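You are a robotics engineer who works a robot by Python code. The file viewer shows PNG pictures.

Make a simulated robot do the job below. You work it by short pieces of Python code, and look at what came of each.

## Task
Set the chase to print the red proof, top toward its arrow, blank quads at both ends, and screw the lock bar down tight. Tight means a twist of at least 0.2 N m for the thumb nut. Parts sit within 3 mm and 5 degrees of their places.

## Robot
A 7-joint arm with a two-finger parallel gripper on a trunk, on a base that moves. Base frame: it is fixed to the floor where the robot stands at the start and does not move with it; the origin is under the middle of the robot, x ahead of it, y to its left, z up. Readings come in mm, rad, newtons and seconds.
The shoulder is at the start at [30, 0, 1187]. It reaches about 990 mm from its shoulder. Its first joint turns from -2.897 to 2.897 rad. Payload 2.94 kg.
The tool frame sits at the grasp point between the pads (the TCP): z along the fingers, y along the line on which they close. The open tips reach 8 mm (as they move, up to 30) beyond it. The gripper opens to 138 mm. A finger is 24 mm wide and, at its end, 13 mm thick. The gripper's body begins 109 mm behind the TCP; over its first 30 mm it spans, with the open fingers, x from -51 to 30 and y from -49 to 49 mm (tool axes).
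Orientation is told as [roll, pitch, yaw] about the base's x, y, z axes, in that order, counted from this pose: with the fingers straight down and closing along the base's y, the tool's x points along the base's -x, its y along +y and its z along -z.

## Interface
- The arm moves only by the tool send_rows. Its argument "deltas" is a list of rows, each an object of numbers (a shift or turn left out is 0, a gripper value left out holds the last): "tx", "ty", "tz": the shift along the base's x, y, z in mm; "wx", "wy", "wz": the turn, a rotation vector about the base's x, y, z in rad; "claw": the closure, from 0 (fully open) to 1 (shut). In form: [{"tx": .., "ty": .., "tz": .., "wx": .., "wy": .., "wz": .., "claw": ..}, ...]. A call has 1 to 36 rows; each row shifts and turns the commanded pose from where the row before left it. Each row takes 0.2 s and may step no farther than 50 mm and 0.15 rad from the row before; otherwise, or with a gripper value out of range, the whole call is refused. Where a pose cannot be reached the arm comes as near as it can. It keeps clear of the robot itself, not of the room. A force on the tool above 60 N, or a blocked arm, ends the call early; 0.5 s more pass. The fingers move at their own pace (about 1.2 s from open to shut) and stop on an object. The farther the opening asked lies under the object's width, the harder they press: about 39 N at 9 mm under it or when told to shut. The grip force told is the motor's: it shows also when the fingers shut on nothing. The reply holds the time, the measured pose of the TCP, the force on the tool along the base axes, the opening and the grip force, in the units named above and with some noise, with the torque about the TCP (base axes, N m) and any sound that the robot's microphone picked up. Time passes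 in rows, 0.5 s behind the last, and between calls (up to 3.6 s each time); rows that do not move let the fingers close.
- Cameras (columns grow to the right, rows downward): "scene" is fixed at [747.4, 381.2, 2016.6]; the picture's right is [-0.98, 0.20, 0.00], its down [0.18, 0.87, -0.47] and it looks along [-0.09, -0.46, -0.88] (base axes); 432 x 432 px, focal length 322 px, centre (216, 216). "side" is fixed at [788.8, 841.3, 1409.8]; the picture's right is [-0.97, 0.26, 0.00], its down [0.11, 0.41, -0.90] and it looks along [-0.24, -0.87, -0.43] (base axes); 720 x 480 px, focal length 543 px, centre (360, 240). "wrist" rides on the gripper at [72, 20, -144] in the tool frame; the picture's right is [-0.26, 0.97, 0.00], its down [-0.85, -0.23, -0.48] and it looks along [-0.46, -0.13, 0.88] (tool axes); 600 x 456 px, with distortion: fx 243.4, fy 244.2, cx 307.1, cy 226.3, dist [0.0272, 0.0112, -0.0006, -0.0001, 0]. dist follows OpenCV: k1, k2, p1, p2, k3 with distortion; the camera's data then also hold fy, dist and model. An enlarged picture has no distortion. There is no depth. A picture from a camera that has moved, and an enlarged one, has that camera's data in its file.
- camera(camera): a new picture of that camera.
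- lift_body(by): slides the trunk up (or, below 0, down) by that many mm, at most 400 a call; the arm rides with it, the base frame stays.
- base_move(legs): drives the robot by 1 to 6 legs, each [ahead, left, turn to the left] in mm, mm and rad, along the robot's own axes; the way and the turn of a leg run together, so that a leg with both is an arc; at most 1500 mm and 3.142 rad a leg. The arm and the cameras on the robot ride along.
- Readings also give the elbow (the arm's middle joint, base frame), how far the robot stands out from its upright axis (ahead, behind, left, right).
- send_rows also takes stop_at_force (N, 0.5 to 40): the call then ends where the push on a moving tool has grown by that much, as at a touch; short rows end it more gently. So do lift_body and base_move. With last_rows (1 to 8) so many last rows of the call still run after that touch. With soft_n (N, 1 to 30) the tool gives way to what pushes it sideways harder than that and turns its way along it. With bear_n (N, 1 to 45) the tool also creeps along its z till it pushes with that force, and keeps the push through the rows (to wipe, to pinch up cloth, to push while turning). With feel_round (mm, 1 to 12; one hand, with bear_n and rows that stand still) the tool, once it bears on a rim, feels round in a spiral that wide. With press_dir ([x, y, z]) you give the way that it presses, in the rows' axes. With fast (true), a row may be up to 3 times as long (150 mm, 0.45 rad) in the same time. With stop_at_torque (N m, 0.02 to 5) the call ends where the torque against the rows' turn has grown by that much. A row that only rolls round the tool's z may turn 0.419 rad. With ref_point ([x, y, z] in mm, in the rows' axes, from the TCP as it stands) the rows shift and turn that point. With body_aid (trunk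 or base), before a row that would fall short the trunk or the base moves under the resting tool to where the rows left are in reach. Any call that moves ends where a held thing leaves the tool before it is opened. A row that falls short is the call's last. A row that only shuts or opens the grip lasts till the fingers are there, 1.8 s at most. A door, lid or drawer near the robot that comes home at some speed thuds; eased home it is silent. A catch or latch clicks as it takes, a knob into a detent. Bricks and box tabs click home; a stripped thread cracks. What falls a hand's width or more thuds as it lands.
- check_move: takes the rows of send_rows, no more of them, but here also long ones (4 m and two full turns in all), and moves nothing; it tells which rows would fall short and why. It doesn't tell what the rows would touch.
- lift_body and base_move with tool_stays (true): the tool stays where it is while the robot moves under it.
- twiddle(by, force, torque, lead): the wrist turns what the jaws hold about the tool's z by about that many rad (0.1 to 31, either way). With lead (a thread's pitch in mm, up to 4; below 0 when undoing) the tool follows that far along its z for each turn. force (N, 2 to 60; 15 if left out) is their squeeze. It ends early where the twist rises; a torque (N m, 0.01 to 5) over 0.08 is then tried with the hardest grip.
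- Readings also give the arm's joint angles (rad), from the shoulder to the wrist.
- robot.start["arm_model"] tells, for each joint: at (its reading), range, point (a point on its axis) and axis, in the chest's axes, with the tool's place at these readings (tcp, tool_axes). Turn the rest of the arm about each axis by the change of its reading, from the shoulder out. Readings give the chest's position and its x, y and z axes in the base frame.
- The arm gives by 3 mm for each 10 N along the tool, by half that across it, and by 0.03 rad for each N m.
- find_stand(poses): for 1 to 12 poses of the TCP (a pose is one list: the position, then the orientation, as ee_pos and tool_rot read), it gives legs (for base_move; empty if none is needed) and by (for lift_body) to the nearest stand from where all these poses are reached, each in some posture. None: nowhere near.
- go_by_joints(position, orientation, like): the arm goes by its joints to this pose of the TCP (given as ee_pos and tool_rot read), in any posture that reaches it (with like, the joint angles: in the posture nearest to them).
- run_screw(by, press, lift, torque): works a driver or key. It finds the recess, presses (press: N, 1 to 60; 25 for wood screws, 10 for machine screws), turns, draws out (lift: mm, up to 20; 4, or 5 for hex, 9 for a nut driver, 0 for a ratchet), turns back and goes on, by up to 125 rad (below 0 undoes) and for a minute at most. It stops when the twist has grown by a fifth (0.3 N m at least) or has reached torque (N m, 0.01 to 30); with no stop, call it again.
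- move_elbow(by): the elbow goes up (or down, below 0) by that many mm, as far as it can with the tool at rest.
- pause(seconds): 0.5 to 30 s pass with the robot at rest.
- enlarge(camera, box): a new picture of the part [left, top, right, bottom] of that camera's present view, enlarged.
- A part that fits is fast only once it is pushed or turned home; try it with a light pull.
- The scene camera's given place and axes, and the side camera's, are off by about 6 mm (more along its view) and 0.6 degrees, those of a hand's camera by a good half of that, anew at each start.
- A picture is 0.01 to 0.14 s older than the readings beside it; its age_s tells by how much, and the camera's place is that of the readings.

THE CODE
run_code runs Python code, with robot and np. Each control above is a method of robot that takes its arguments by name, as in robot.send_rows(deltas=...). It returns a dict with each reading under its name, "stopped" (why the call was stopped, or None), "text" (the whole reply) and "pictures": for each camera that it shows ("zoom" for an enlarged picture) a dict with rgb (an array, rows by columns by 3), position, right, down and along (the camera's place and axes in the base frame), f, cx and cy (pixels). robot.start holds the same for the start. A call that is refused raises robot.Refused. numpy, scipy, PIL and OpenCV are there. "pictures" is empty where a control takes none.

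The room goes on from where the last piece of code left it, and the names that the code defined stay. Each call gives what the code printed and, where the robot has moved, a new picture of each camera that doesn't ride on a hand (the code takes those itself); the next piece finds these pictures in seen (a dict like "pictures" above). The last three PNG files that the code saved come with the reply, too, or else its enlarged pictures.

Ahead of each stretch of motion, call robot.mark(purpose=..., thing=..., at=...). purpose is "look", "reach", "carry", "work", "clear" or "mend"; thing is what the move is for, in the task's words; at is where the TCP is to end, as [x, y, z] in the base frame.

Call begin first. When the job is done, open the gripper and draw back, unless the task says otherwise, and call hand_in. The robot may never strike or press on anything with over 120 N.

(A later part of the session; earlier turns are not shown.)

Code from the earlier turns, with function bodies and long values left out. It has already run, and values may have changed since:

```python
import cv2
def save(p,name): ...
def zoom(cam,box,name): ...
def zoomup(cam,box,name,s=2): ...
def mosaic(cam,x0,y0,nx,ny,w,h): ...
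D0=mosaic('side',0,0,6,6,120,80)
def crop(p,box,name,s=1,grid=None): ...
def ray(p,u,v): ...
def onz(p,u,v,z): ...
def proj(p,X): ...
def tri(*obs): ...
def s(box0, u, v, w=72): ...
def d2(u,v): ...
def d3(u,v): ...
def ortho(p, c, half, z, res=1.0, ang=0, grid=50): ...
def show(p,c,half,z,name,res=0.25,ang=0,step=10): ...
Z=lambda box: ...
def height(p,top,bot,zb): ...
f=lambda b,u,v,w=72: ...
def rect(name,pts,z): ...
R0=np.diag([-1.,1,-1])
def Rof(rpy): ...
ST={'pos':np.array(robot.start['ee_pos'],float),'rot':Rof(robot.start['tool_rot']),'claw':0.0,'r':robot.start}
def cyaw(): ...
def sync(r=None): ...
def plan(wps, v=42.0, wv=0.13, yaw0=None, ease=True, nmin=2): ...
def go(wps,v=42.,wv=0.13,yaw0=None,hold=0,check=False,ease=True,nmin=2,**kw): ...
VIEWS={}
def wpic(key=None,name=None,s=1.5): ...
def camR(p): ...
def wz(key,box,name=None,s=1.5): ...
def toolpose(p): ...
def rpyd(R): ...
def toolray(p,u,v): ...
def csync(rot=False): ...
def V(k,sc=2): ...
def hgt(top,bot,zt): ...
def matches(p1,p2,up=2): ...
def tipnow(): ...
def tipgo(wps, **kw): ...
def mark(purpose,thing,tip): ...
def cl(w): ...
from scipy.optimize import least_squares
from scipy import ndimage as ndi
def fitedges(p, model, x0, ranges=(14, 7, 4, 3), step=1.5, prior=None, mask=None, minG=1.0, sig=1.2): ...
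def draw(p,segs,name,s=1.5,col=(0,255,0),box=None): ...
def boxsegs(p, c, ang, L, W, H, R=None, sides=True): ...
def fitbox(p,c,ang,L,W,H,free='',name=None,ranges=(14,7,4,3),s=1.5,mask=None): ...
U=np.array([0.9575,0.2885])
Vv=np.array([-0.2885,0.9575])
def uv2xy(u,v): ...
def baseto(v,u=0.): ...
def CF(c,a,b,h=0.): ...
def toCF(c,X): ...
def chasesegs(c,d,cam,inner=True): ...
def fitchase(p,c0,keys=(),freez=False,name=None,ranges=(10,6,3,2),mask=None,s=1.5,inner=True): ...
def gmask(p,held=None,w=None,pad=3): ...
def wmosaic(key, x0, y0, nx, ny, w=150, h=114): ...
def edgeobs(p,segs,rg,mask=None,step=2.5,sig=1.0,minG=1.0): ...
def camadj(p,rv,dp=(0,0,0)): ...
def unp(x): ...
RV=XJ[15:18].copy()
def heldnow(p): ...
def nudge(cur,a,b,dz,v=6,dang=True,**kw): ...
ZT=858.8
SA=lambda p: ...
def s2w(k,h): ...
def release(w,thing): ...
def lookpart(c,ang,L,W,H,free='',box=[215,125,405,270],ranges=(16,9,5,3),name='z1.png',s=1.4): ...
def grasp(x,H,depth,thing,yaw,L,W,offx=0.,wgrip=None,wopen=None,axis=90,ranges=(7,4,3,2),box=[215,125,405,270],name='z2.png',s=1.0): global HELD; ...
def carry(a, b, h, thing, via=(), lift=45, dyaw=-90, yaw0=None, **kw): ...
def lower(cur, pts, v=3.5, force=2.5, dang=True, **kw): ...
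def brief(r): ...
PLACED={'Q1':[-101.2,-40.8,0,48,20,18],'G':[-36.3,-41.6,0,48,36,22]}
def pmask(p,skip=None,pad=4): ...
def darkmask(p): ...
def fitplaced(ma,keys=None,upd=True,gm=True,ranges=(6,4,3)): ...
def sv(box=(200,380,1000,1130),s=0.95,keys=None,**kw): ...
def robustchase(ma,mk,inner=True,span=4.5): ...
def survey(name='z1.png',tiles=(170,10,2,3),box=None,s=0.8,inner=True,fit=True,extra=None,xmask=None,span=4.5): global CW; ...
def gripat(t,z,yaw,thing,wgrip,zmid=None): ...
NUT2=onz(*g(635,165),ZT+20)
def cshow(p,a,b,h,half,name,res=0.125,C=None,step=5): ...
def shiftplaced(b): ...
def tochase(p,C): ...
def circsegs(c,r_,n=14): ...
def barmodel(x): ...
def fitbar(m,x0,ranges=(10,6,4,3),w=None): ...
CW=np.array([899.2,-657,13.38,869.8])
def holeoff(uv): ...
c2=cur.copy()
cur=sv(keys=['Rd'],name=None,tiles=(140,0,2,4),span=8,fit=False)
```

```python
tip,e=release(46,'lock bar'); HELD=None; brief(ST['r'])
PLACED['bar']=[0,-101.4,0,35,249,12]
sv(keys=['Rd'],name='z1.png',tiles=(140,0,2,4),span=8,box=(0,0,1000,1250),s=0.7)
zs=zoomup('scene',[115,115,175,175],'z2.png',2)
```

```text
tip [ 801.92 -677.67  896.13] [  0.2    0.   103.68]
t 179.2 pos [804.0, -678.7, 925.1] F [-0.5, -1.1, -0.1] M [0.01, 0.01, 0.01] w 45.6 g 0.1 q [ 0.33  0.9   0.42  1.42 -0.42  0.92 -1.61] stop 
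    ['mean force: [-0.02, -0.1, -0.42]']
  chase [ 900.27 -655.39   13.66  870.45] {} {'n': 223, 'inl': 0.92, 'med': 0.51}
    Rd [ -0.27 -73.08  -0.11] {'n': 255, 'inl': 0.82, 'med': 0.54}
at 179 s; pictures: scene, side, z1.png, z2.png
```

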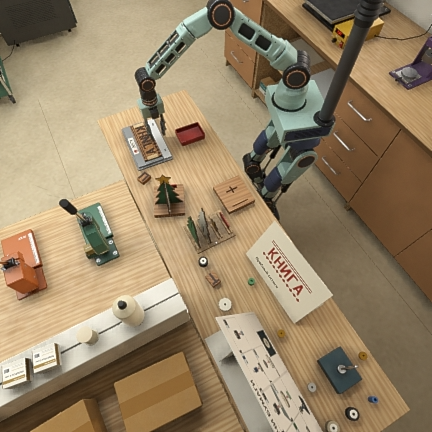

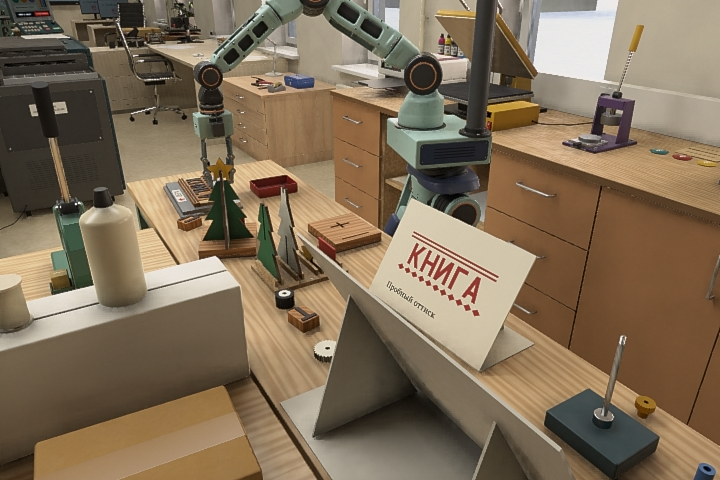

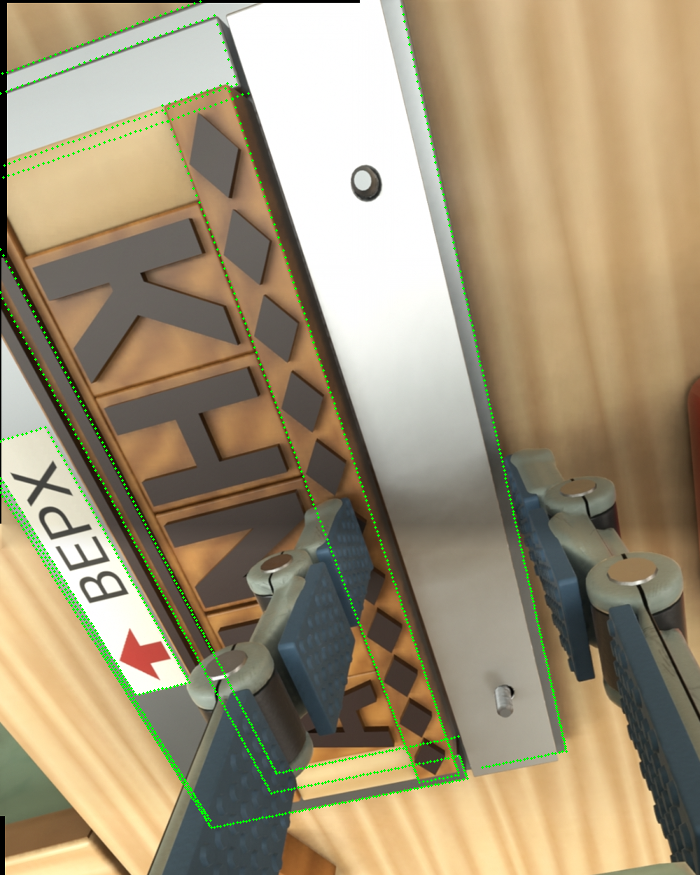

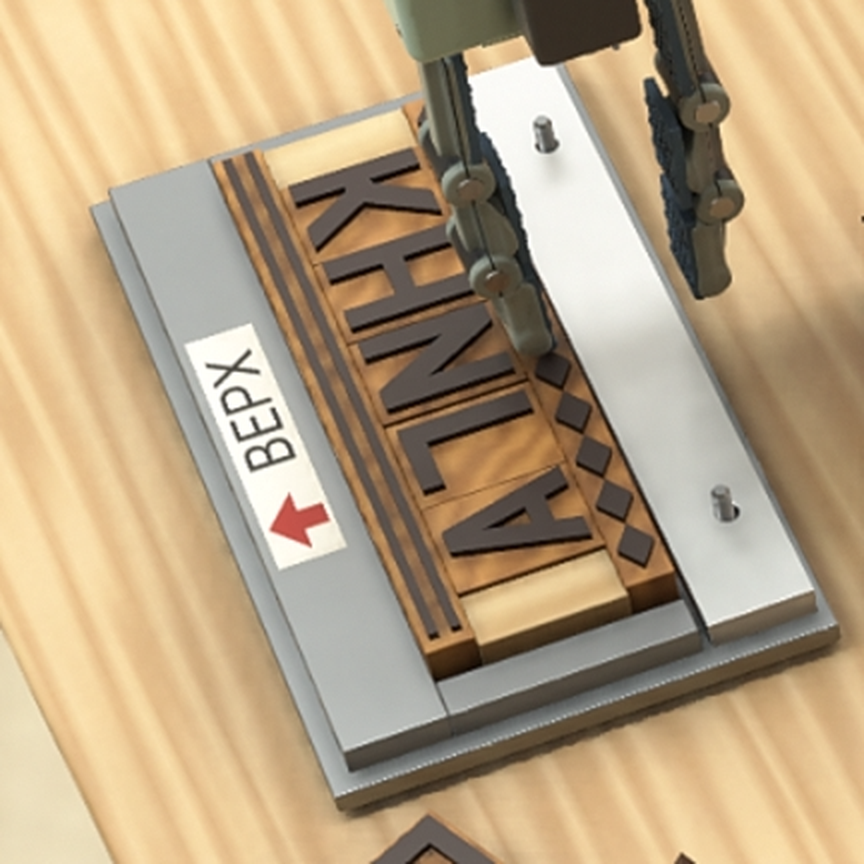

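```python
Xn=np.array([265.4,388.35,896.39]); o,d=ray(*d2(781,409)); Xn=o+d*np.dot(Xn-o,d)
toc=(o-Xn); toc[2]=0; toc/=np.linalg.norm(toc); side=np.array([-toc[1],toc[0],0])
for r_,h in [(13,0),(13,8),(13,9),(13,10),(6.5,20),(6.5,22),(6.5,24),(6.5,26)]:
    a=np.linspace(0,2*np.pi,100); uv=(proj(D0,Xn+np.c_[r_*np.cos(a),r_*np.sin(a),0*a-h])-[2900,1900])*0.8; print(r_,h,uv[np.argmax(uv[:,1])],uv[:,0].min().round(1),uv[:,0].max().round(1))
crop(D0,(2900+880,1900+450,2900+1080,1900+650),'z1.png',3.2)
q=wz('st',[315,245,365,283],'z2.png',1.0)
```

```text
13 0 [804.42 441.48] 730.5 832.2
13 8 [797.88 463.56] 724.4 825.6
13 9 [797.07 466.3 ] 723.7 824.8
13 10 [796.26 469.05] 722.9 824.0
6.5 20 [776.66 479.67] 740.3 790.5
6.5 22 [775.09 485.06] 738.8 788.9
6.5 24 [773.52 490.44] 737.3 787.3
6.5 26 [771.95 495.8 ] 735.8 785.8
at 179 s; pictures: z1.png, z2.png
```

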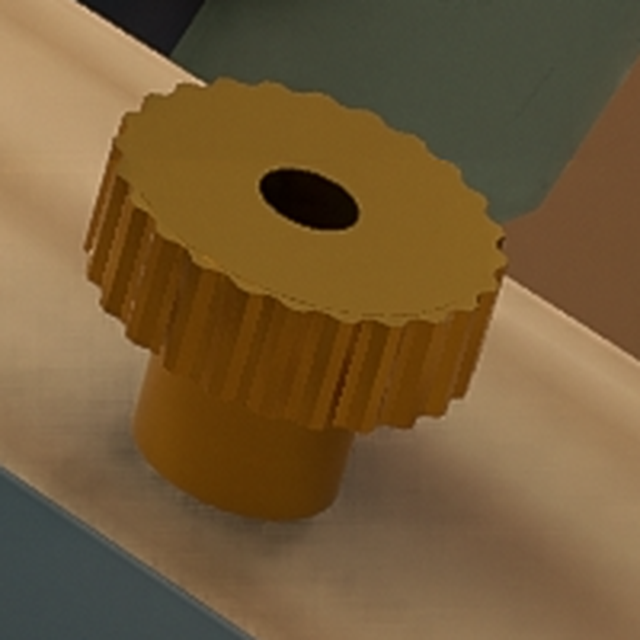

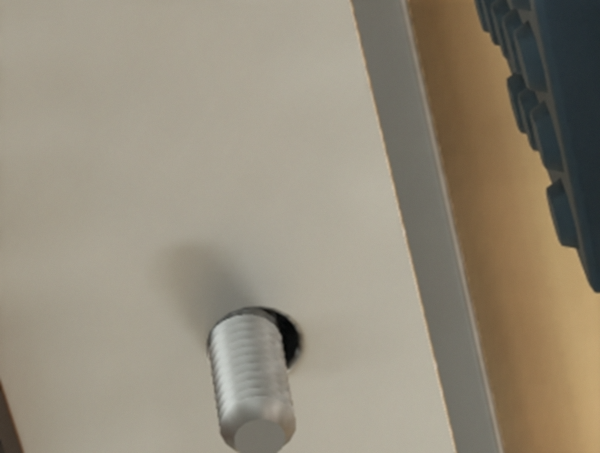

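```python
P=np.array([491.,257.,ZT+24])
mark('reach','thumb nut',P-[0,0,8])
tip,e,T,R=tipnow()
bv=np.array(ST['r']['robot x, y, heading'][:2]); dB=uv2xy(0,-280)-bv
Q=P[:2]-dB
tipgo([(tip[0],tip[1],tip[2]+25,e[2],cl(46)),(tip[0]-55,tip[1]+100,1035,80,cl(44)),(*Q,1085,17,cl(42))])
baseto(-280)
tipnow()
def nutfind(p,z,near=None):
    I=ndi.gaussian_filter(p['rgb'].astype(np.float32),(1,1,0)); mk=((I[...,2]<0.36*I[...,0])&(I[...,1]>0.62*I[...,0])&(I[...,0]>60)).astype(np.uint8)
    n,lab,st,ce=cv2.connectedComponentsWithStats(cv2.morphologyEx(mk,cv2.MORPH_OPEN,np.ones((5,5),np.uint8)))
    k=1+np.argmax(st[1:,4]); cnt=max(cv2.findContours((lab==k).astype(np.uint8),cv2.RETR_EXTERNAL,cv2.CHAIN_APPROX_NONE)[0],key=len)[:,0]+0.5
    X=np.array([onz(p,*uv,z)[:2] for uv in cnt]); so=least_squares(lambda y:np.linalg.norm(X-y[:2],axis=1)-y[2],[*X.mean(0),13],loss='soft_l1',f_scale=0.4); print('  nut',so.x); return so.x
q=wz('n1',[200,40,420,207]); qa=camadj(q,RV); xn=nutfind(qa,ZT+24); draw(qa,circsegs([*xn[:2],ZT+24],xn[2]),'z1.png',1.2)
```

```text
tip [ 802.12 -677.61  896.26] [  0.16  -0.01 103.68]
  tip [ 802.12 -677.61  896.26] [  0.16  -0.01 103.68]
t 183.5 pos [603.0, -114.2, 1112.7] F [-0.2, 0.4, 0.4] M [-0.01, 0.02, 0.01] w 42.8 g 0.2 q [-0.83  0.87  0.27  0.84 -0.21  1.45  0.73] stop 
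  tip [ 600.95 -112.33 1083.99] [ 0.18  0.13 16.82]
t 187.3 pos [496.8, 252.7, 1114.1] F [0.6, -0.4, 0.0] M [0.02, 0.01, -0.04] w 42.8 g 0.1 q [-0.83  0.87  0.28  0.84 -0.21  1.45  0.73] stop 
  base u,v 3.288850000000004 -277.13734999999997
  tip [ 496.39  255.16 1083.95] [ 0.31  0.05 16.61]
  nut [492.28 256.18  12.57]
at 187 s; pictures: scene, side, z1.png
```

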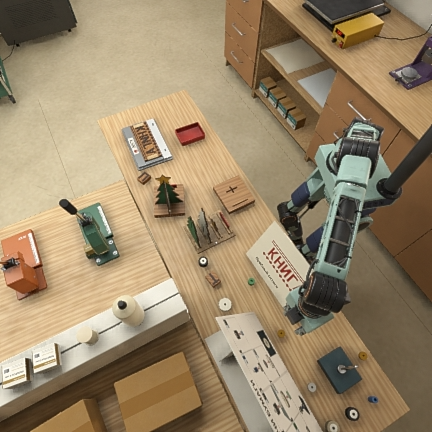

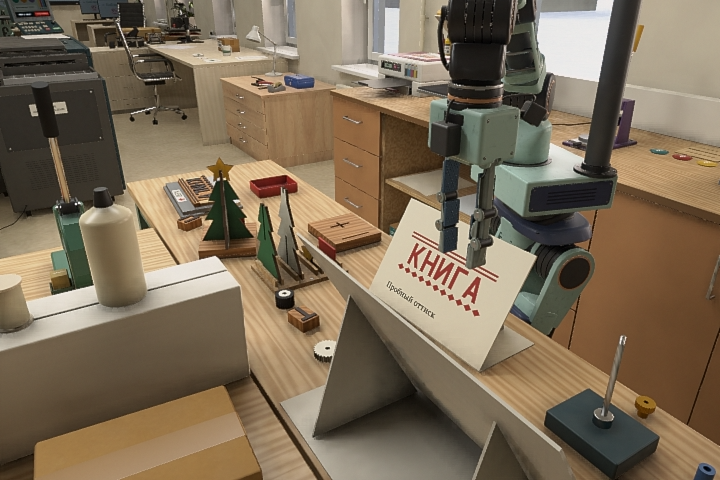

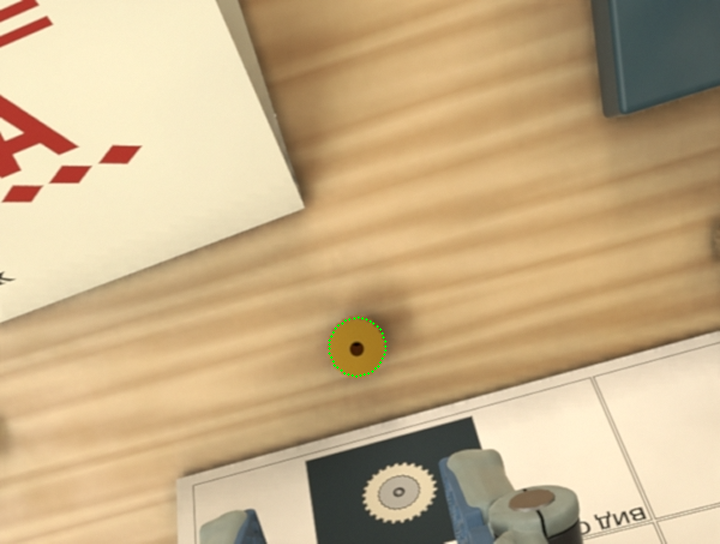

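```python
tipgo([(xn[0],xn[1],ZT+24+9,17,cl(42))],v=36,hold=1)
def nutfit(c,name='z1.png',ranges=(6,4,3),freez=False,box=[255,150,375,241]):
    q=wz('n',box); qa=camadj(q,RV); VIEWS['na']=qa
    I=ndi.gaussian_filter(q['rgb'].astype(np.float32),(1.5,1.5,0)); uv=proj(qa,c)
    # the dark bore, nearest to the guess
    Y=I[...,1]; resp=ndi.gaussian_filter(Y,30)-ndi.gaussian_filter(Y,9); jj,ii=np.meshgrid(np.arange(Y.shape[1]),np.arange(Y.shape[0]))
    resp[(np.hypot(jj-uv[0],ii-uv[1])>60)]=-99; i_,j_=np.unravel_index(np.argmax(resp),resp.shape); c0=onz(qa,j_,i_,c[2])
    cam=np.array(qa['position'])[:2]-c0[:2]; cam/=np.linalg.norm(cam)
    def model(x):
        cc=np.array([x[0],x[1],c[2]]); return circsegs(cc,x[2],16)+[s_ for s_ in circsegs(cc,x[3],36) if ((s_[0]+s_[1])/2-cc)[:2]@cam/x[3]<0.03]
    x,info=fitedges(qa,model,[c0[0],c0[1],3.2,12.7],ranges,step=0.7); T,R=toolpose(q); X=np.array([x[0],x[1],c[2]])
    print('  nut',x,info,'in tool',R.T@(X-T))
    if name: draw(qa,model(x),name,1.0)
    return X,R.T@(X-T)
Xn,nt=nutfit([xn[0],xn[1],ZT+24])
```

```text
tip [ 496.39  255.16 1083.95] [ 0.31  0.05 16.61]
t 189.4 pos [494.2, 255.0, 921.8] F [-1.0, 0.2, 0.9] M [0.02, 0.02, 0.02] w 42.8 g 0.1 q [-0.83  1.05  0.24  1.07 -0.23  1.05  0.76] stop 
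  tip [492.31 257.69 893.69] [ 0.22  0.19 17.01]
  nut [493.1  257.72   3.33  13.  ] {'n': 73, 'inl': 0.62, 'med': 0.8} in tool [-0.8   1.86 39.59]
at 189 s; pictures: scene, side, z1.png
```

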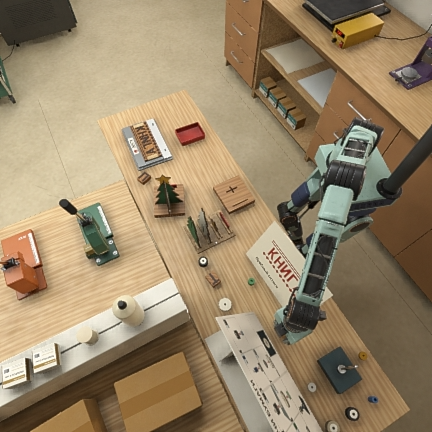

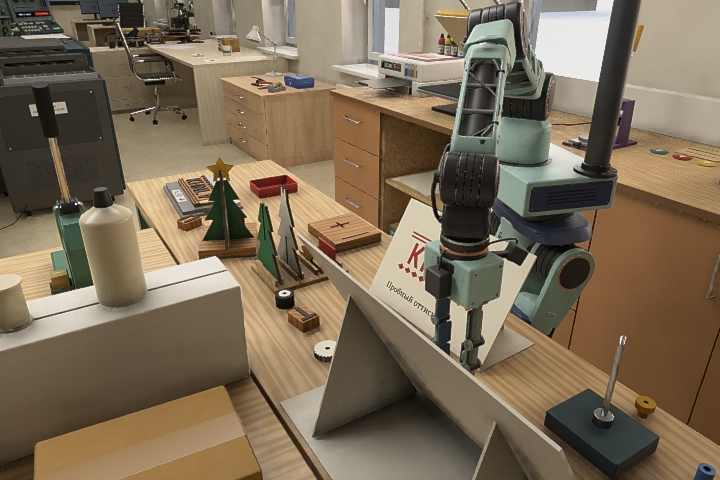

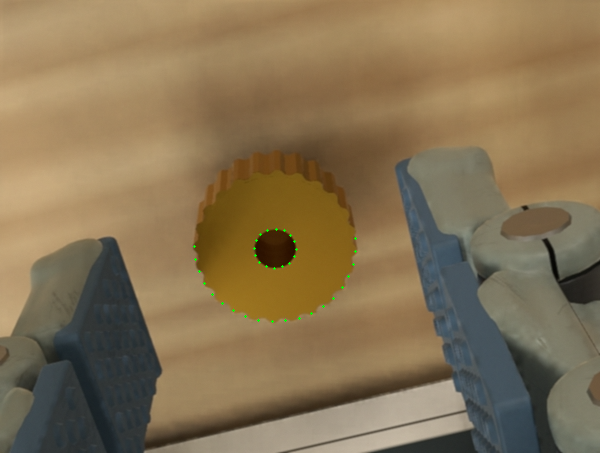

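```python
AX=np.array([-0.2,1.65])
def nutgrasp(Xn,nt,yaw):
    p=robot.camera(camera='wrist')['pictures']['wrist']; T,R=toolpose(p); ST['pos']=T.copy()
    d=R@np.array([nt[0]-AX[0],nt[1]-AX[1],nt[2]-(28.7-7.8)])
    r=go([(T[0]+d[0],T[1]+d[1],T[2]+0.4*d[2],cyaw(),ST['claw']),(*(T+d),cyaw(),ST['claw'])],v=5,stop_at_force=3)
    if r['stopped']: return None
    Xn,nt=nutfit(Xn)
    if abs(nt[0]-AX[0])>0.9 or abs(nt[1]-AX[1])>1.5 or abs(nt[2]-20.9)>1.4:
        T,R=toolpose(VIEWS['n']); ST['pos']=T.copy(); d=0.8*R@np.array([nt[0]-AX[0],nt[1]-AX[1],nt[2]-20.9])
        if np.linalg.norm(d)>5: return None
        go([(*(T+d),cyaw(),ST['claw'])],v=1.0); Xn,nt=nutfit(Xn)
    r=robot.send_rows(deltas=[dict(claw=cl(19))]); ST['claw']=cl(19); brief(r)
    return nutfit(Xn)
out=nutgrasp(Xn,nt,17)
```

```text
t 190.9 pos [493.5, 254.3, 900.7] F [0.4, -0.1, 0.6] M [0.0, -0.04, 0.02] w 42.8 g 0.0 q [-0.84  1.08  0.23  1.07 -0.23  1.02  0.76] stop 
  nut [493.36 257.49   3.29  12.89] {'n': 73, 'inl': 0.62, 'med': 0.83} in tool [-0.    2.06 18.39]
t 192.0 pos [493.0, 255.2, 904.0] F [0.6, -0.1, -0.7] M [-0.02, -0.04, 0.05] w 42.8 g 0.1 q [-0.84  1.07  0.23  1.07 -0.23  1.03  0.76] stop 
  nut [492.43 256.9    3.32  12.75] {'n': 69, 'inl': 0.54, 'med': 0.99} in tool [-0.86  1.04 20.67]
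t 192.8 pos [493.0, 255.1, 904.0] F [-0.8, 0.1, 0.9] M [-0.01, 0.0, 0.01] w 24.9 g 22.0 q [-0.84  1.07  0.23  1.07 -0.23  1.03  0.76] stop 
    ['mean force: [-0.16, -0.01, -0.13]']
  nut [492.08 257.33   3.31  12.63] {'n': 71, 'inl': 0.63, 'med': 0.87} in tool [-0.7   1.66 20.66]
at 193 s; pictures: scene, side, z1.png
```

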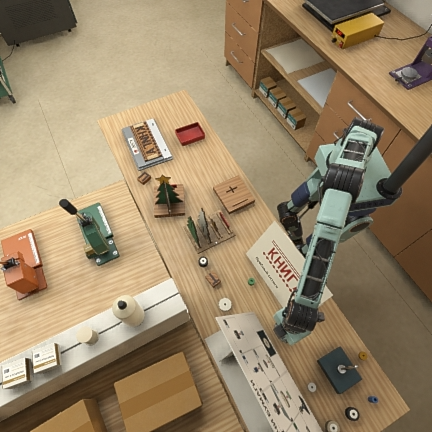

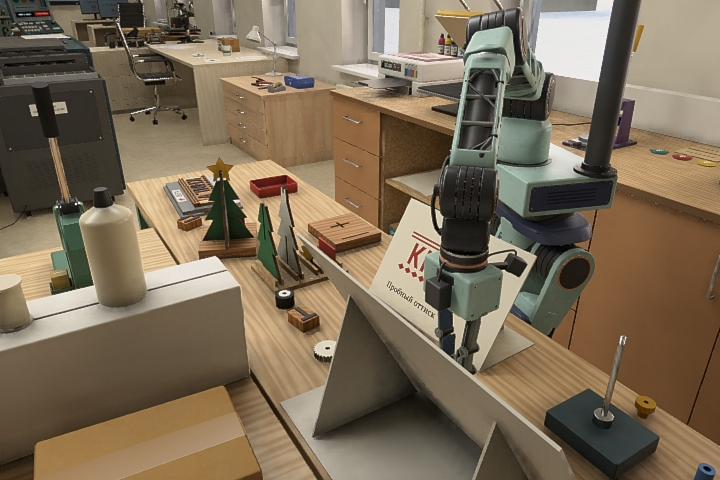

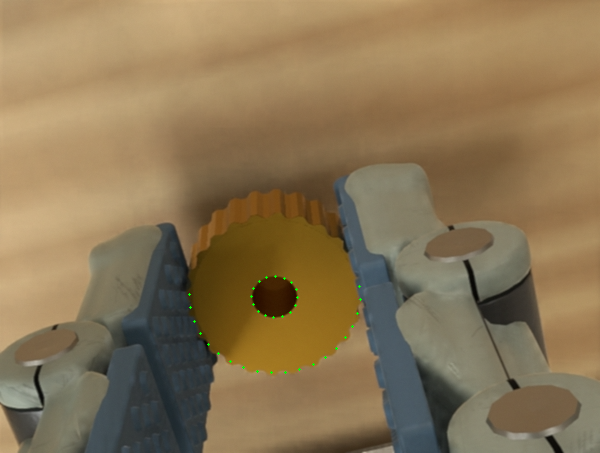

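```python
Xn,nt=out
HELD=dict(c=nt.copy(),R=R0.copy(),L=26,W=26,H=24)
CW=np.array([900.3,-656.6,13.38,870.]); STUD={'R':np.array([85.5,-104.95]),'L':np.array([-84.9,-104.9])}
def nutcarry(side,bv_,yaw):
    Pt=CF(CW,*STUD[side],22.5+16); mark('carry','thumb nut',Pt); c0=ST['claw']
    tip,e,T,R=tipnow(); bv=np.array(ST['r']['robot x, y, heading'][:2]); dB=uv2xy(0,bv_)-bv; Q=Pt[:2]-dB
    mid=(tip[:2]+Q)/2; mid=uv2xy(max(mid@U,500),mid@Vv)
    tipgo([(tip[0],tip[1],1045,e[2],c0),(*(tip[:2]+0.06*(Q-tip[:2])),1085,e[2]+0.08*(yaw-e[2]),c0),(*mid,1090,(e[2]+yaw)/2,c0),(*Q,1090,yaw,c0)])
    baseto(bv_)
    tipgo([(*(Pt+[0,0,110]),yaw,c0),(*(Pt+[0,0,36]),yaw,c0)],v=36,hold=1)
nutcarry('R',-620,103.4)
cur=sv(keys=['Rd'],name='z1.png',tiles=(140,40,2,3),span=8,fit=False,s=0.9)
```

```text
tip [491.24 257.57 874.77] [ 0.25  0.21 17.03]
  tip [491.24 257.57 874.77] [ 0.25  0.21 17.03]
t 198.2 pos [725.0, -432.3, 1120.1] F [-1.0, -0.8, -0.7] M [0.0, 0.02, 0.01] w 24.9 g 21.6 q [ 0.43  0.84  0.4   0.9  -0.31  1.45 -1.93] stop 
  tip [ 722.54 -433.89 1093.16] [  0.3    0.36 103.33]
t 201.5 pos [822.5, -769.9, 1119.5] F [-1.5, -0.2, -0.4] M [0.05, 0.01, -0.02] w 24.9 g 22.2 q [ 0.43  0.84  0.41  0.9  -0.3   1.45 -1.93] stop 
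  base u,v -5.435049999999954 -627.4205499999999
  tip [ 819.67 -771.73 1090.91] [  0.2    0.03 102.89]
t 203.1 pos [821.1, -761.0, 973.5] F [0.5, 0.7, -1.1] M [-0.03, 0.03, 0.03] w 24.9 g 21.5 q [ 0.43  0.95  0.37  1.13 -0.34  1.12 -1.88] stop 
  tip [ 819.63 -762.6   943.85] [  0.16  -0.08 103.42]
  chase [ 900.22 -657.63   13.33  868.72] {} {'n': 298, 'inl': 0.96, 'med': 0.25}
  held in chase a,b,h,ang [  82.86 -102.16   59.16    0.09]
    Rd [  0.15 -73.33   0.09] {'n': 214, 'inl': 0.77, 'med': 0.53}
at 203 s; pictures: scene, side, z1.png
```

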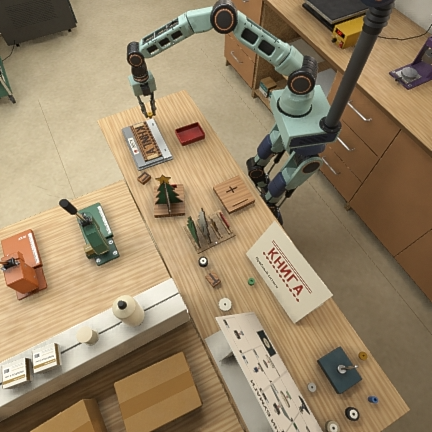

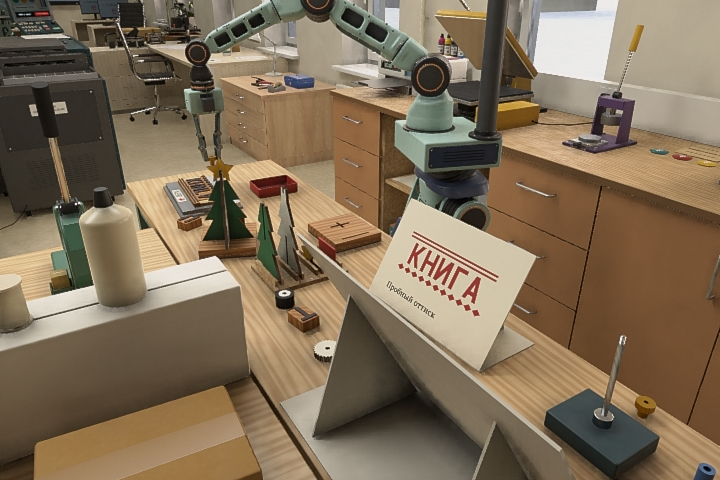

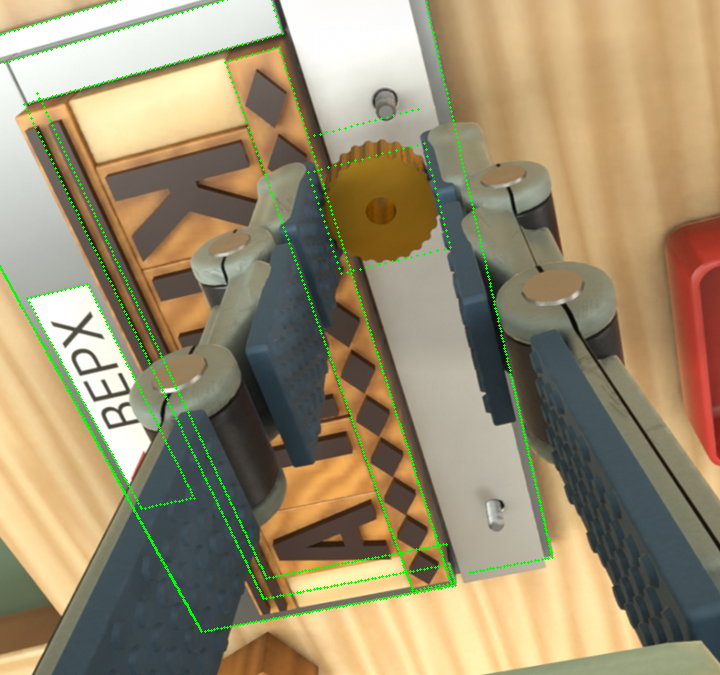

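```python
ma=VIEWS['ma']; st=toCF(CW,onz(ma,386.5/0.9,112/0.9,CW[3]+22.5)); print('stud',st, 'left',toCF(CW,onz(ma,495/0.9,525/0.9,CW[3]+22.5)))
r=lower(cur,[(85.2,-104.7,38),(85.2,-104.7,26)],v=7,force=3,dang=False)
cur=sv(keys=['Rd'],name='z1.png',tiles=(140,40,2,3),span=8,fit=False,s=0.7)
zs=zoomup('scene',[138,110,168,140],'z2.png',2)
```

```text
stud [177.93 -84.74  22.5 ] left [ 69.99 -78.97  22.5 ]
t 205.1 pos [819.1, -764.2, 942.1] F [0.1, 0.1, -1.0] M [-0.03, -0.02, -0.02] w 24.9 g 21.9 q [ 0.43  0.99  0.36  1.15 -0.35  1.06 -1.88] stop 
  chase [ 898.8  -655.43   13.44  869.95] {} {'n': 257, 'inl': 0.89, 'med': 0.25}
  held in chase a,b,h,ang [  85.78 -105.13   25.92    0.01]
    Rd [  0.11 -73.23   0.04] {'n': 181, 'inl': 0.84, 'med': 0.42}
at 205 s; pictures: scene, side, z1.png, z2.png
```

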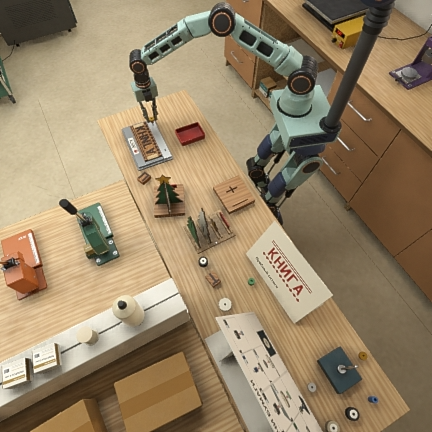

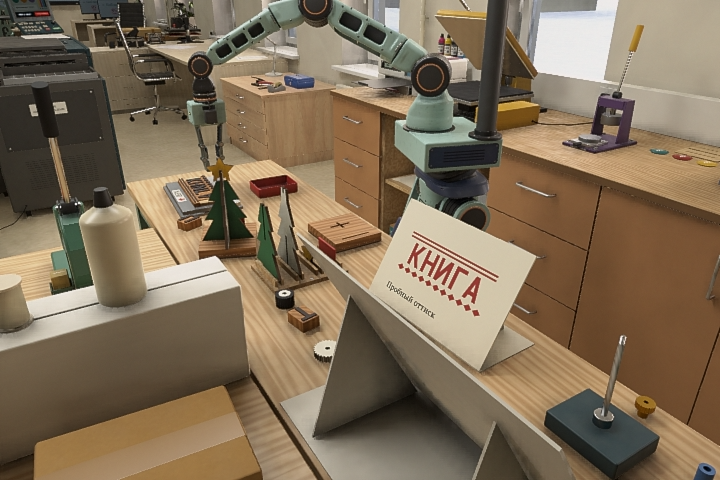

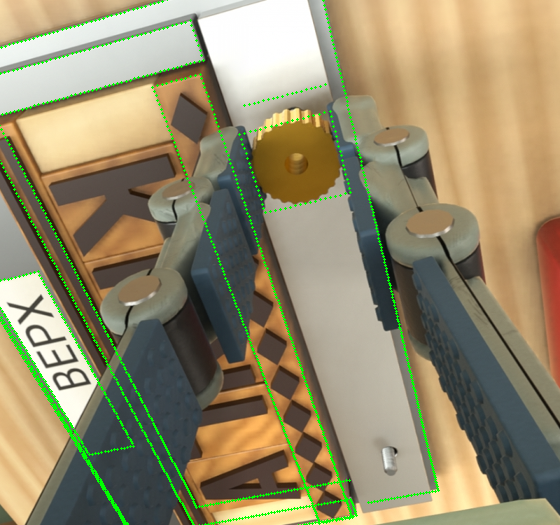

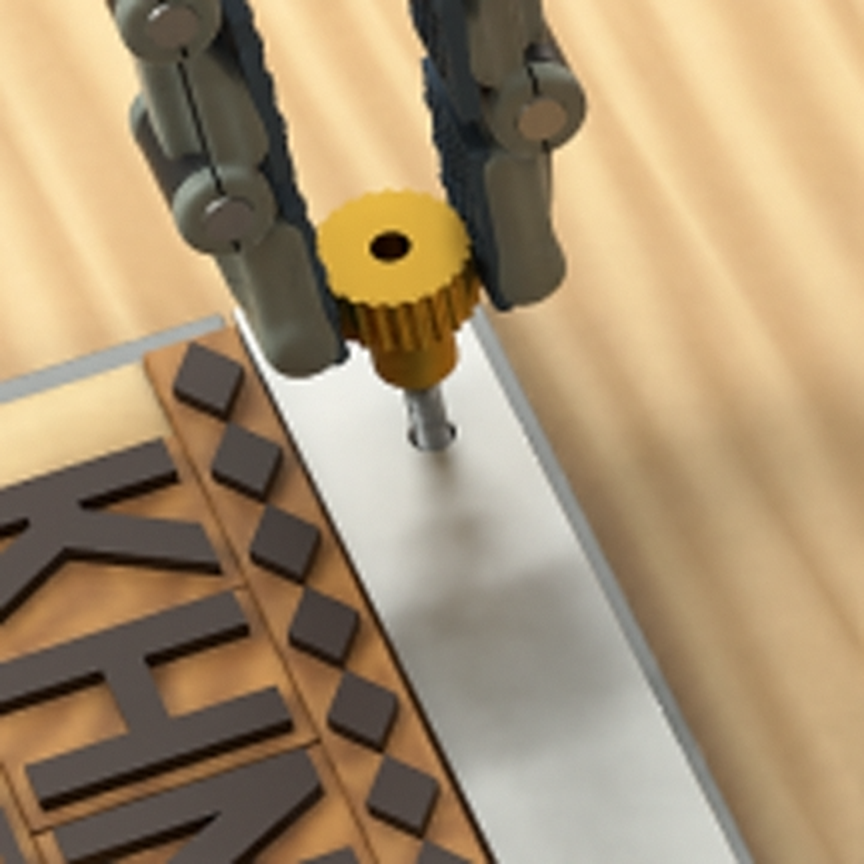

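```python
r=lower(cur,[(85.5,-104.95,24),(85.5,-104.95,17.5)],v=1.2,force=3,dang=False)
cur=sv(keys=['Rd'],name=None,tiles=(140,40,2,3),span=8,fit=False,s=0.7)
T,R=toolpose(VIEWS['m']); nutfit(T+R@HELD['c'],name=None)
zs=zoomup('scene',[138,110,168,140],'z2.png',1)
```

```text
t 207.1 pos [819.3, -763.5, 932.6] F [-0.5, 0.0, 0.2] M [-0.02, -0.03, 0.01] w 24.9 g 20.6 q [ 0.43  1.    0.36  1.15 -0.35  1.04 -1.87] stop 
  chase [ 898.38 -655.74   13.49  869.91] {} {'n': 226, 'inl': 0.93, 'med': 0.24}
  held in chase a,b,h,ang [  84.9  -105.21   17.56    0.02]
    Rd [  0.14 -73.18   0.02] {'n': 158, 'inl': 0.84, 'med': 0.36}
  nut [ 815.89 -762.86    3.29   12.61] {'n': 68, 'inl': 0.66, 'med': 0.88} in tool [-0.69  1.66 20.66]
at 207 s; pictures: scene, side, z2.png
```

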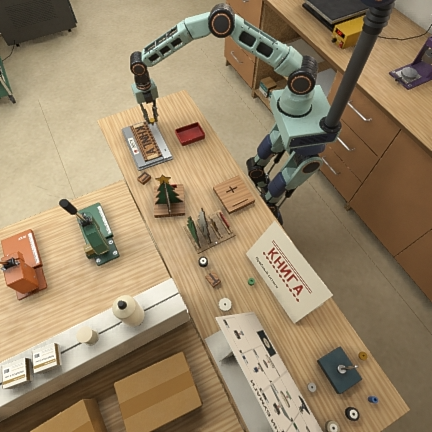

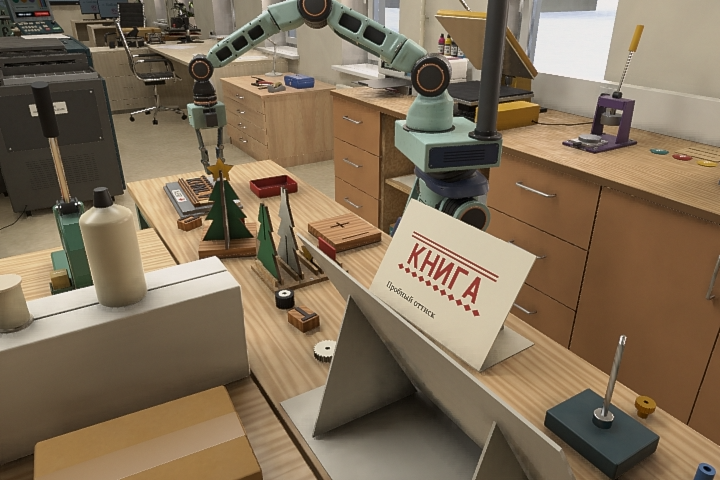

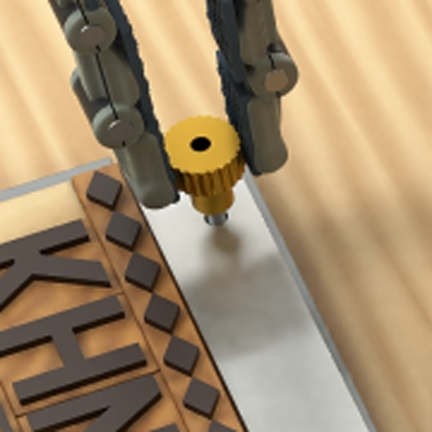

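```python
r=lower(cur,[(cur[0]+0.2,cur[1],11.5)],v=1.2,force=3,dang=False,ease=False)
cur=sv(keys=['Rd'],name=None,tiles=(140,40,2,3),span=8,fit=False,s=0.7)
T,R=toolpose(VIEWS['m']); nutfit(T+R@HELD['c'],name=None)
zs=zoomup('scene',[138,110,168,140],'z2.png',2)
```

```text
t 208.4 pos [819.5, -764.0, 927.2] F [-0.7, 0.3, 0.9] M [0.0, 0.01, -0.01] w 24.9 g 20.7 q [ 0.43  1.01  0.36  1.15 -0.35  1.04 -1.87] stop stopped in row 4: the force on the tool changed by as much as was aske
  chase [ 899.11 -656.71   13.49  870.54] {} {'n': 224, 'inl': 0.93, 'med': 0.24}
  held in chase a,b,h,ang [  84.73 -104.87   14.03   -0.01]
    Rd [  0.14 -73.21   0.01] {'n': 152, 'inl': 0.86, 'med': 0.42}
  nut [ 816.93 -763.7     3.28   12.59] {'n': 69, 'inl': 0.67, 'med': 0.85} in tool [-0.57  1.66 20.66]
at 208 s; pictures: scene, side, z2.png
```

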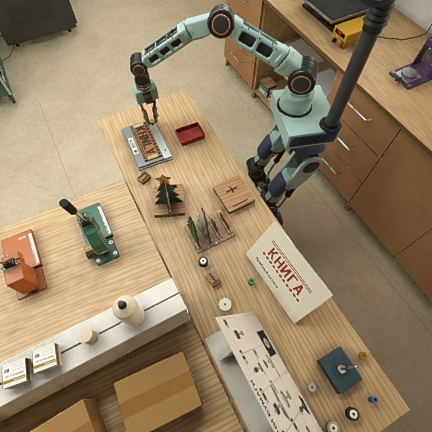

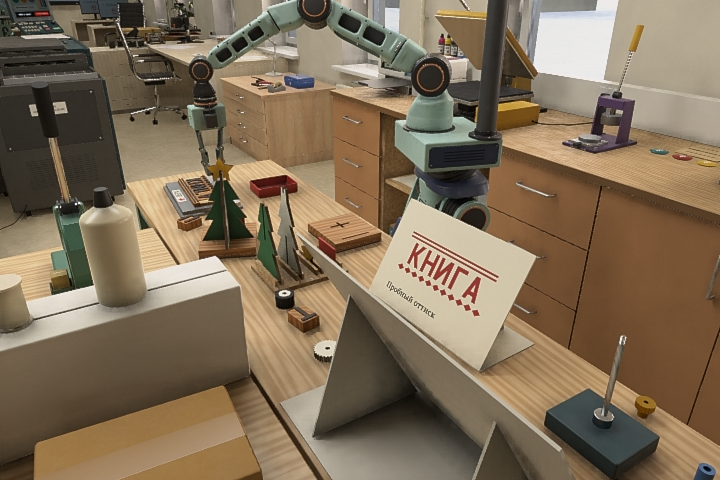

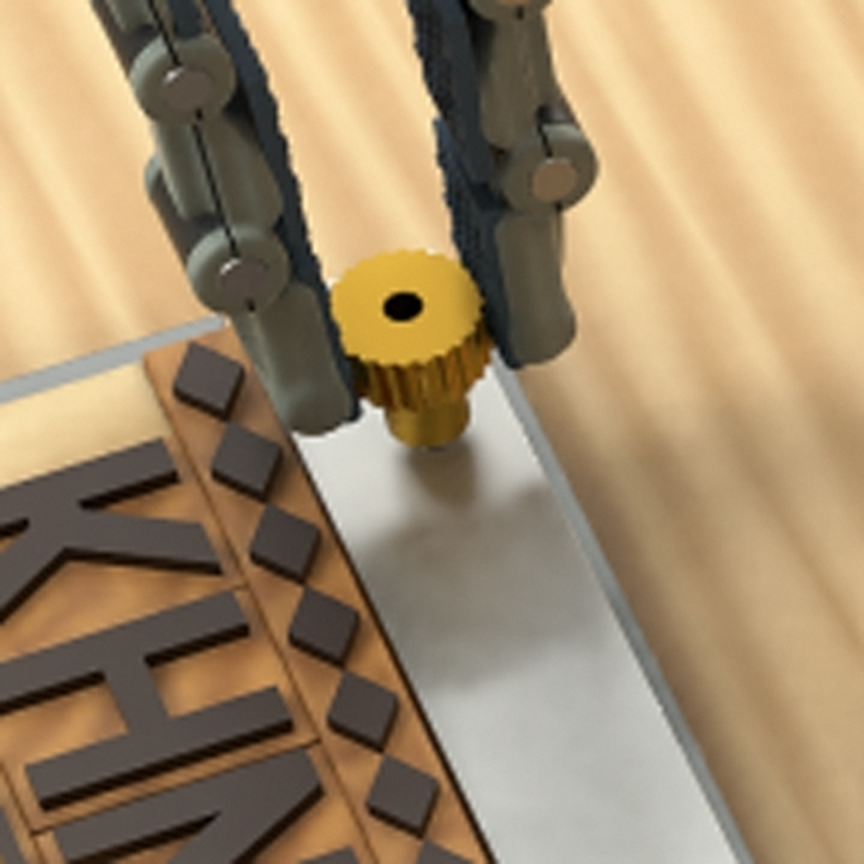

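```python
tip,e,T,R=tipnow(); mark('work','thumb nut',tip-[0,0,2.5])
r=robot.twiddle(by=28,force=15,torque=0.32,lead=1.0); sync(r); brief(r); print(r['stopped']); ST['claw']=cl(r['width'])
tipnow()
zs=zoomup('scene',[138,110,168,140],'z2.png',2)
q=wz('tw',[200,110,420,277],'z1.png',1.0)
```

```text
tip [ 816.61 -764.34  900.53] [  0.21  -0.07 103.48]
t 263.4 pos [820.3, -763.3, 926.0] F [-0.4, -0.1, 0.1] M [-0.04, 0.0, 0.02] w 37.6 g 0.1 q [ 0.18  0.99 -0.12  1.14  0.11  1.02  0.44] stop the twist at the wrist rose to the torque asked for
    ['mean force: [-0.04, 0.06, -0.12]', 'fingers rolled: 25.255', 'strokes: 10', 'stopped: the twist at the wrist rose to the torque asked for']
the twist at the wrist rose to the torque asked for
  tip [ 820.08 -761.51  896.62] [ -0.44   0.34 -43.48]
at 263 s; pictures: scene, side, z2.png, z1.png
```

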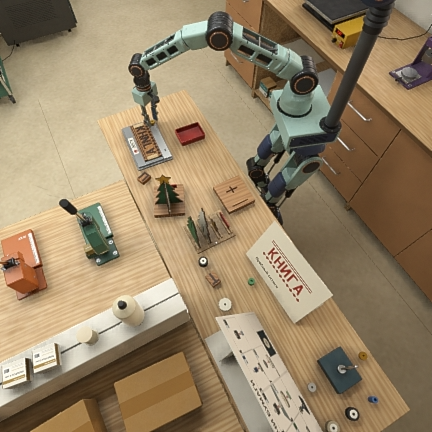

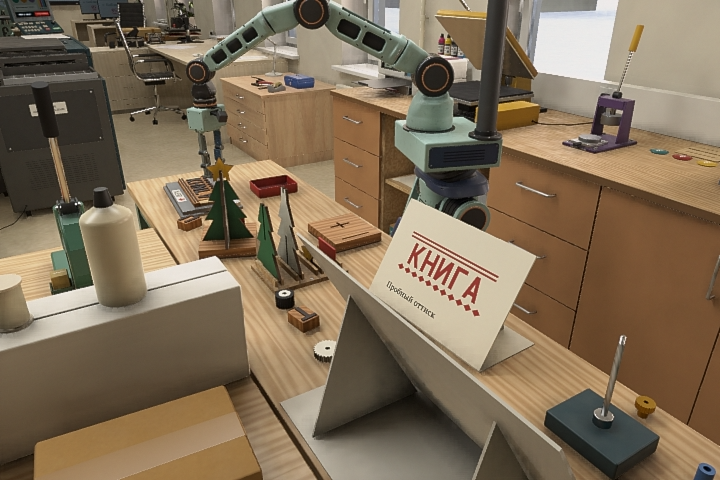

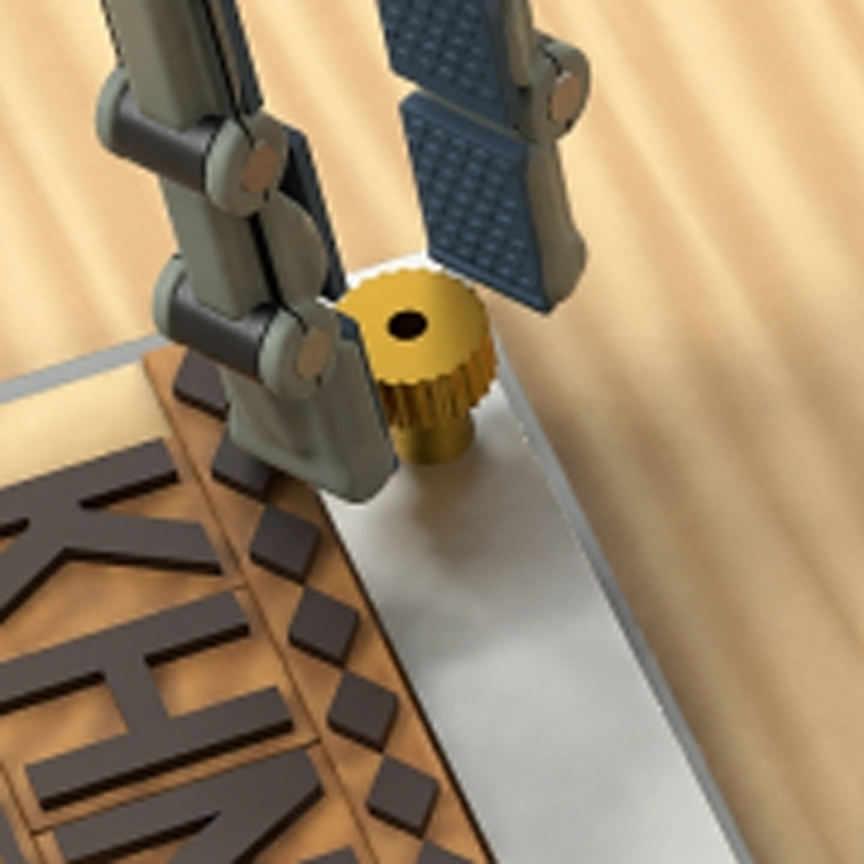

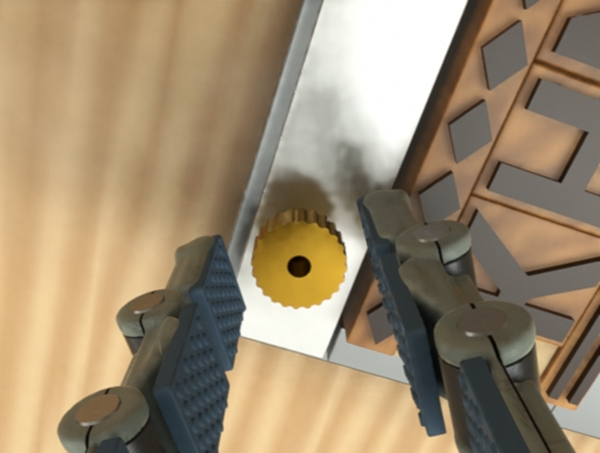

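```python
HELD=None; PLACED['nR']=[85.2,-104.9,0,26,26,36]
P=np.array([NUT2[0],NUT2[1]-1,ZT+24])
tip,e,T,R=tipnow(); mark('reach','thumb nut',P-[0,0,8])
bv=np.array(ST['r']['robot x, y, heading'][:2]); dB=uv2xy(0,-235)-bv
Q=P[:2]-dB
tipgo([(tip[0],tip[1],tip[2]+28,e[2],cl(38)),(tip[0]-90,tip[1]+150,1020,-30,cl(42)),(*Q,1075,17,cl(42))])
baseto(-235)
tipnow()
q=wz('n1',[200,40,420,207]); qa=camadj(q,RV); xn=nutfind(qa,ZT+24); draw(qa,circsegs([*xn[:2],ZT+24],xn[2]),'z1.png',1.0)
zs=zoomup('scene',[115,115,175,175],'z2.png',2)
```

```text
tip [ 820.08 -761.51  896.62] [ -0.44   0.34 -43.48]
  tip [ 820.08 -761.51  896.62] [ -0.44   0.34 -43.48]
t 268.9 pos [360.7, -6.5, 1104.0] F [-0.1, 0.3, 0.6] M [0.01, 0.02, 0.02] w 40.9 g 0.1 q [-1.16  0.76  0.34  1.09 -0.24  1.33  1.16] stop 
  tip [ 358.95   -3.46 1074.6 ] [-0.3  -0.32 16.78]
t 272.7 pos [253.0, 372.4, 1103.6] F [-0.7, 0.1, 0.3] M [0.02, 0.02, -0.01] w 40.9 g 0.1 q [-1.16  0.76  0.34  1.09 -0.24  1.33  1.16] stop 
  base u,v 3.8372500000000116 -235.10775
  tip [ 252.16  374.14 1073.83] [-0.13 -0.23 16.7 ]
  nut [249.75 374.83  12.48]
at 273 s; pictures: scene, side, z1.png, z2.png
```

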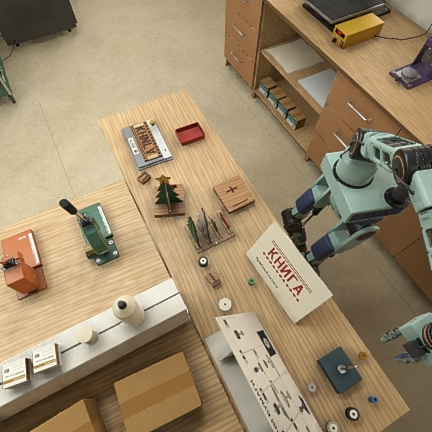

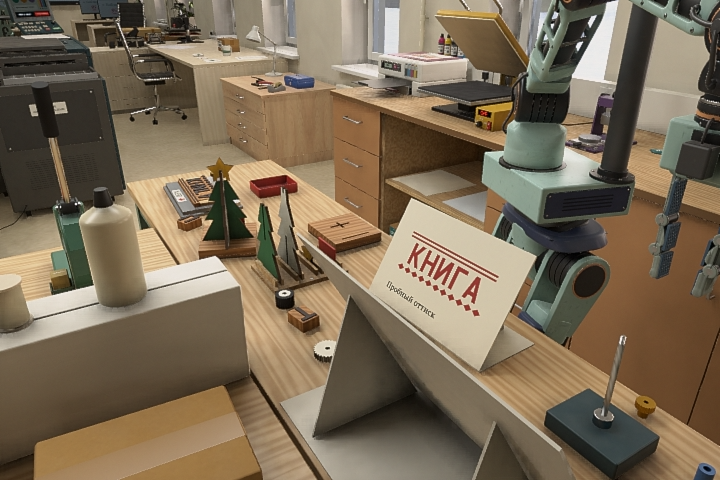

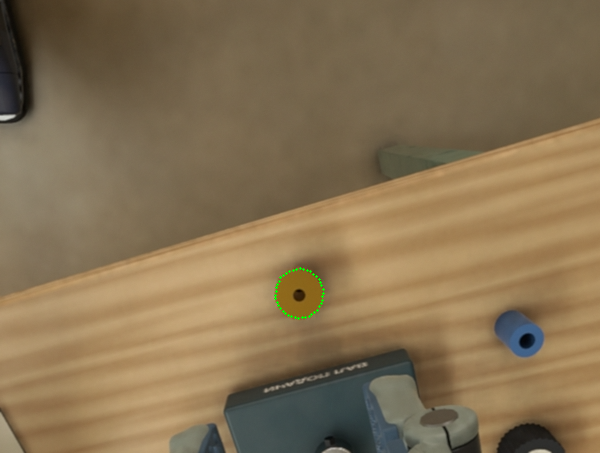

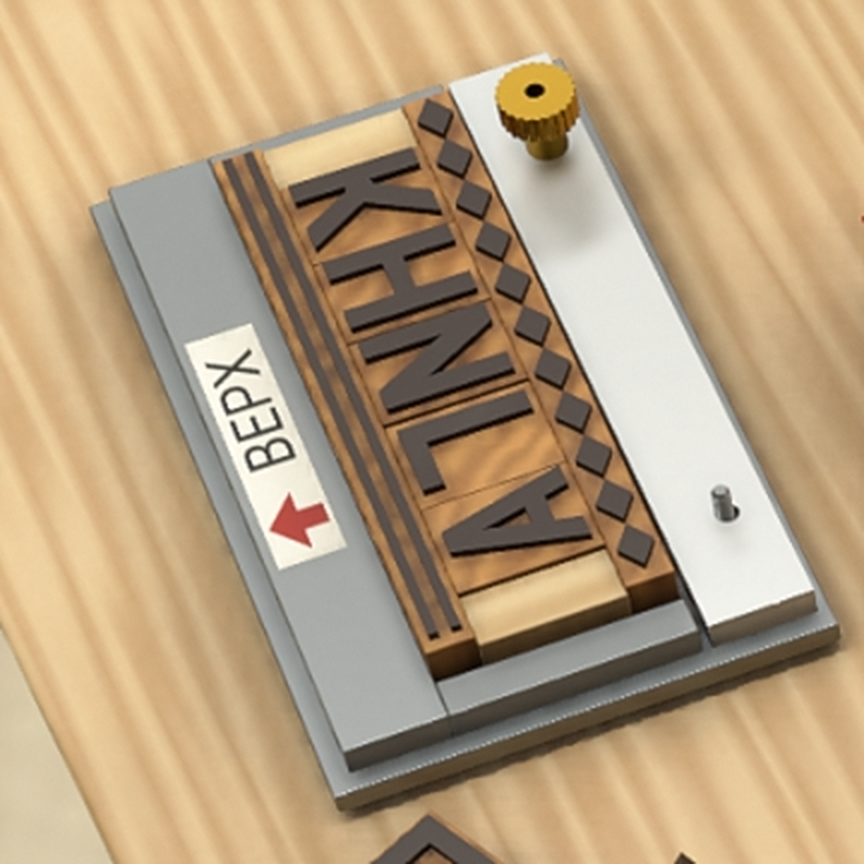

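```python
tipgo([(xn[0],xn[1],ZT+24+9,17,cl(42))],v=36,hold=1)
Xn,nt=nutfit([xn[0],xn[1],ZT+24])
```

```text
tip [ 252.16  374.14 1073.83] [-0.13 -0.23 16.7 ]
t 274.6 pos [250.6, 374.7, 919.9] F [0.1, 0.5, 0.8] M [0.0, -0.02, -0.04] w 40.9 g 0.0 q [-1.19  0.97  0.28  1.25 -0.29  0.96  1.21] stop 
  tip [248.56 374.86 891.23] [-0.21 -0.21 16.68]
  nut [250.81 373.39   3.31  12.86] {'n': 70, 'inl': 0.63, 'med': 1.0} in tool [-1.7   0.08 37.14]
at 275 s; pictures: scene, side, z1.png
```

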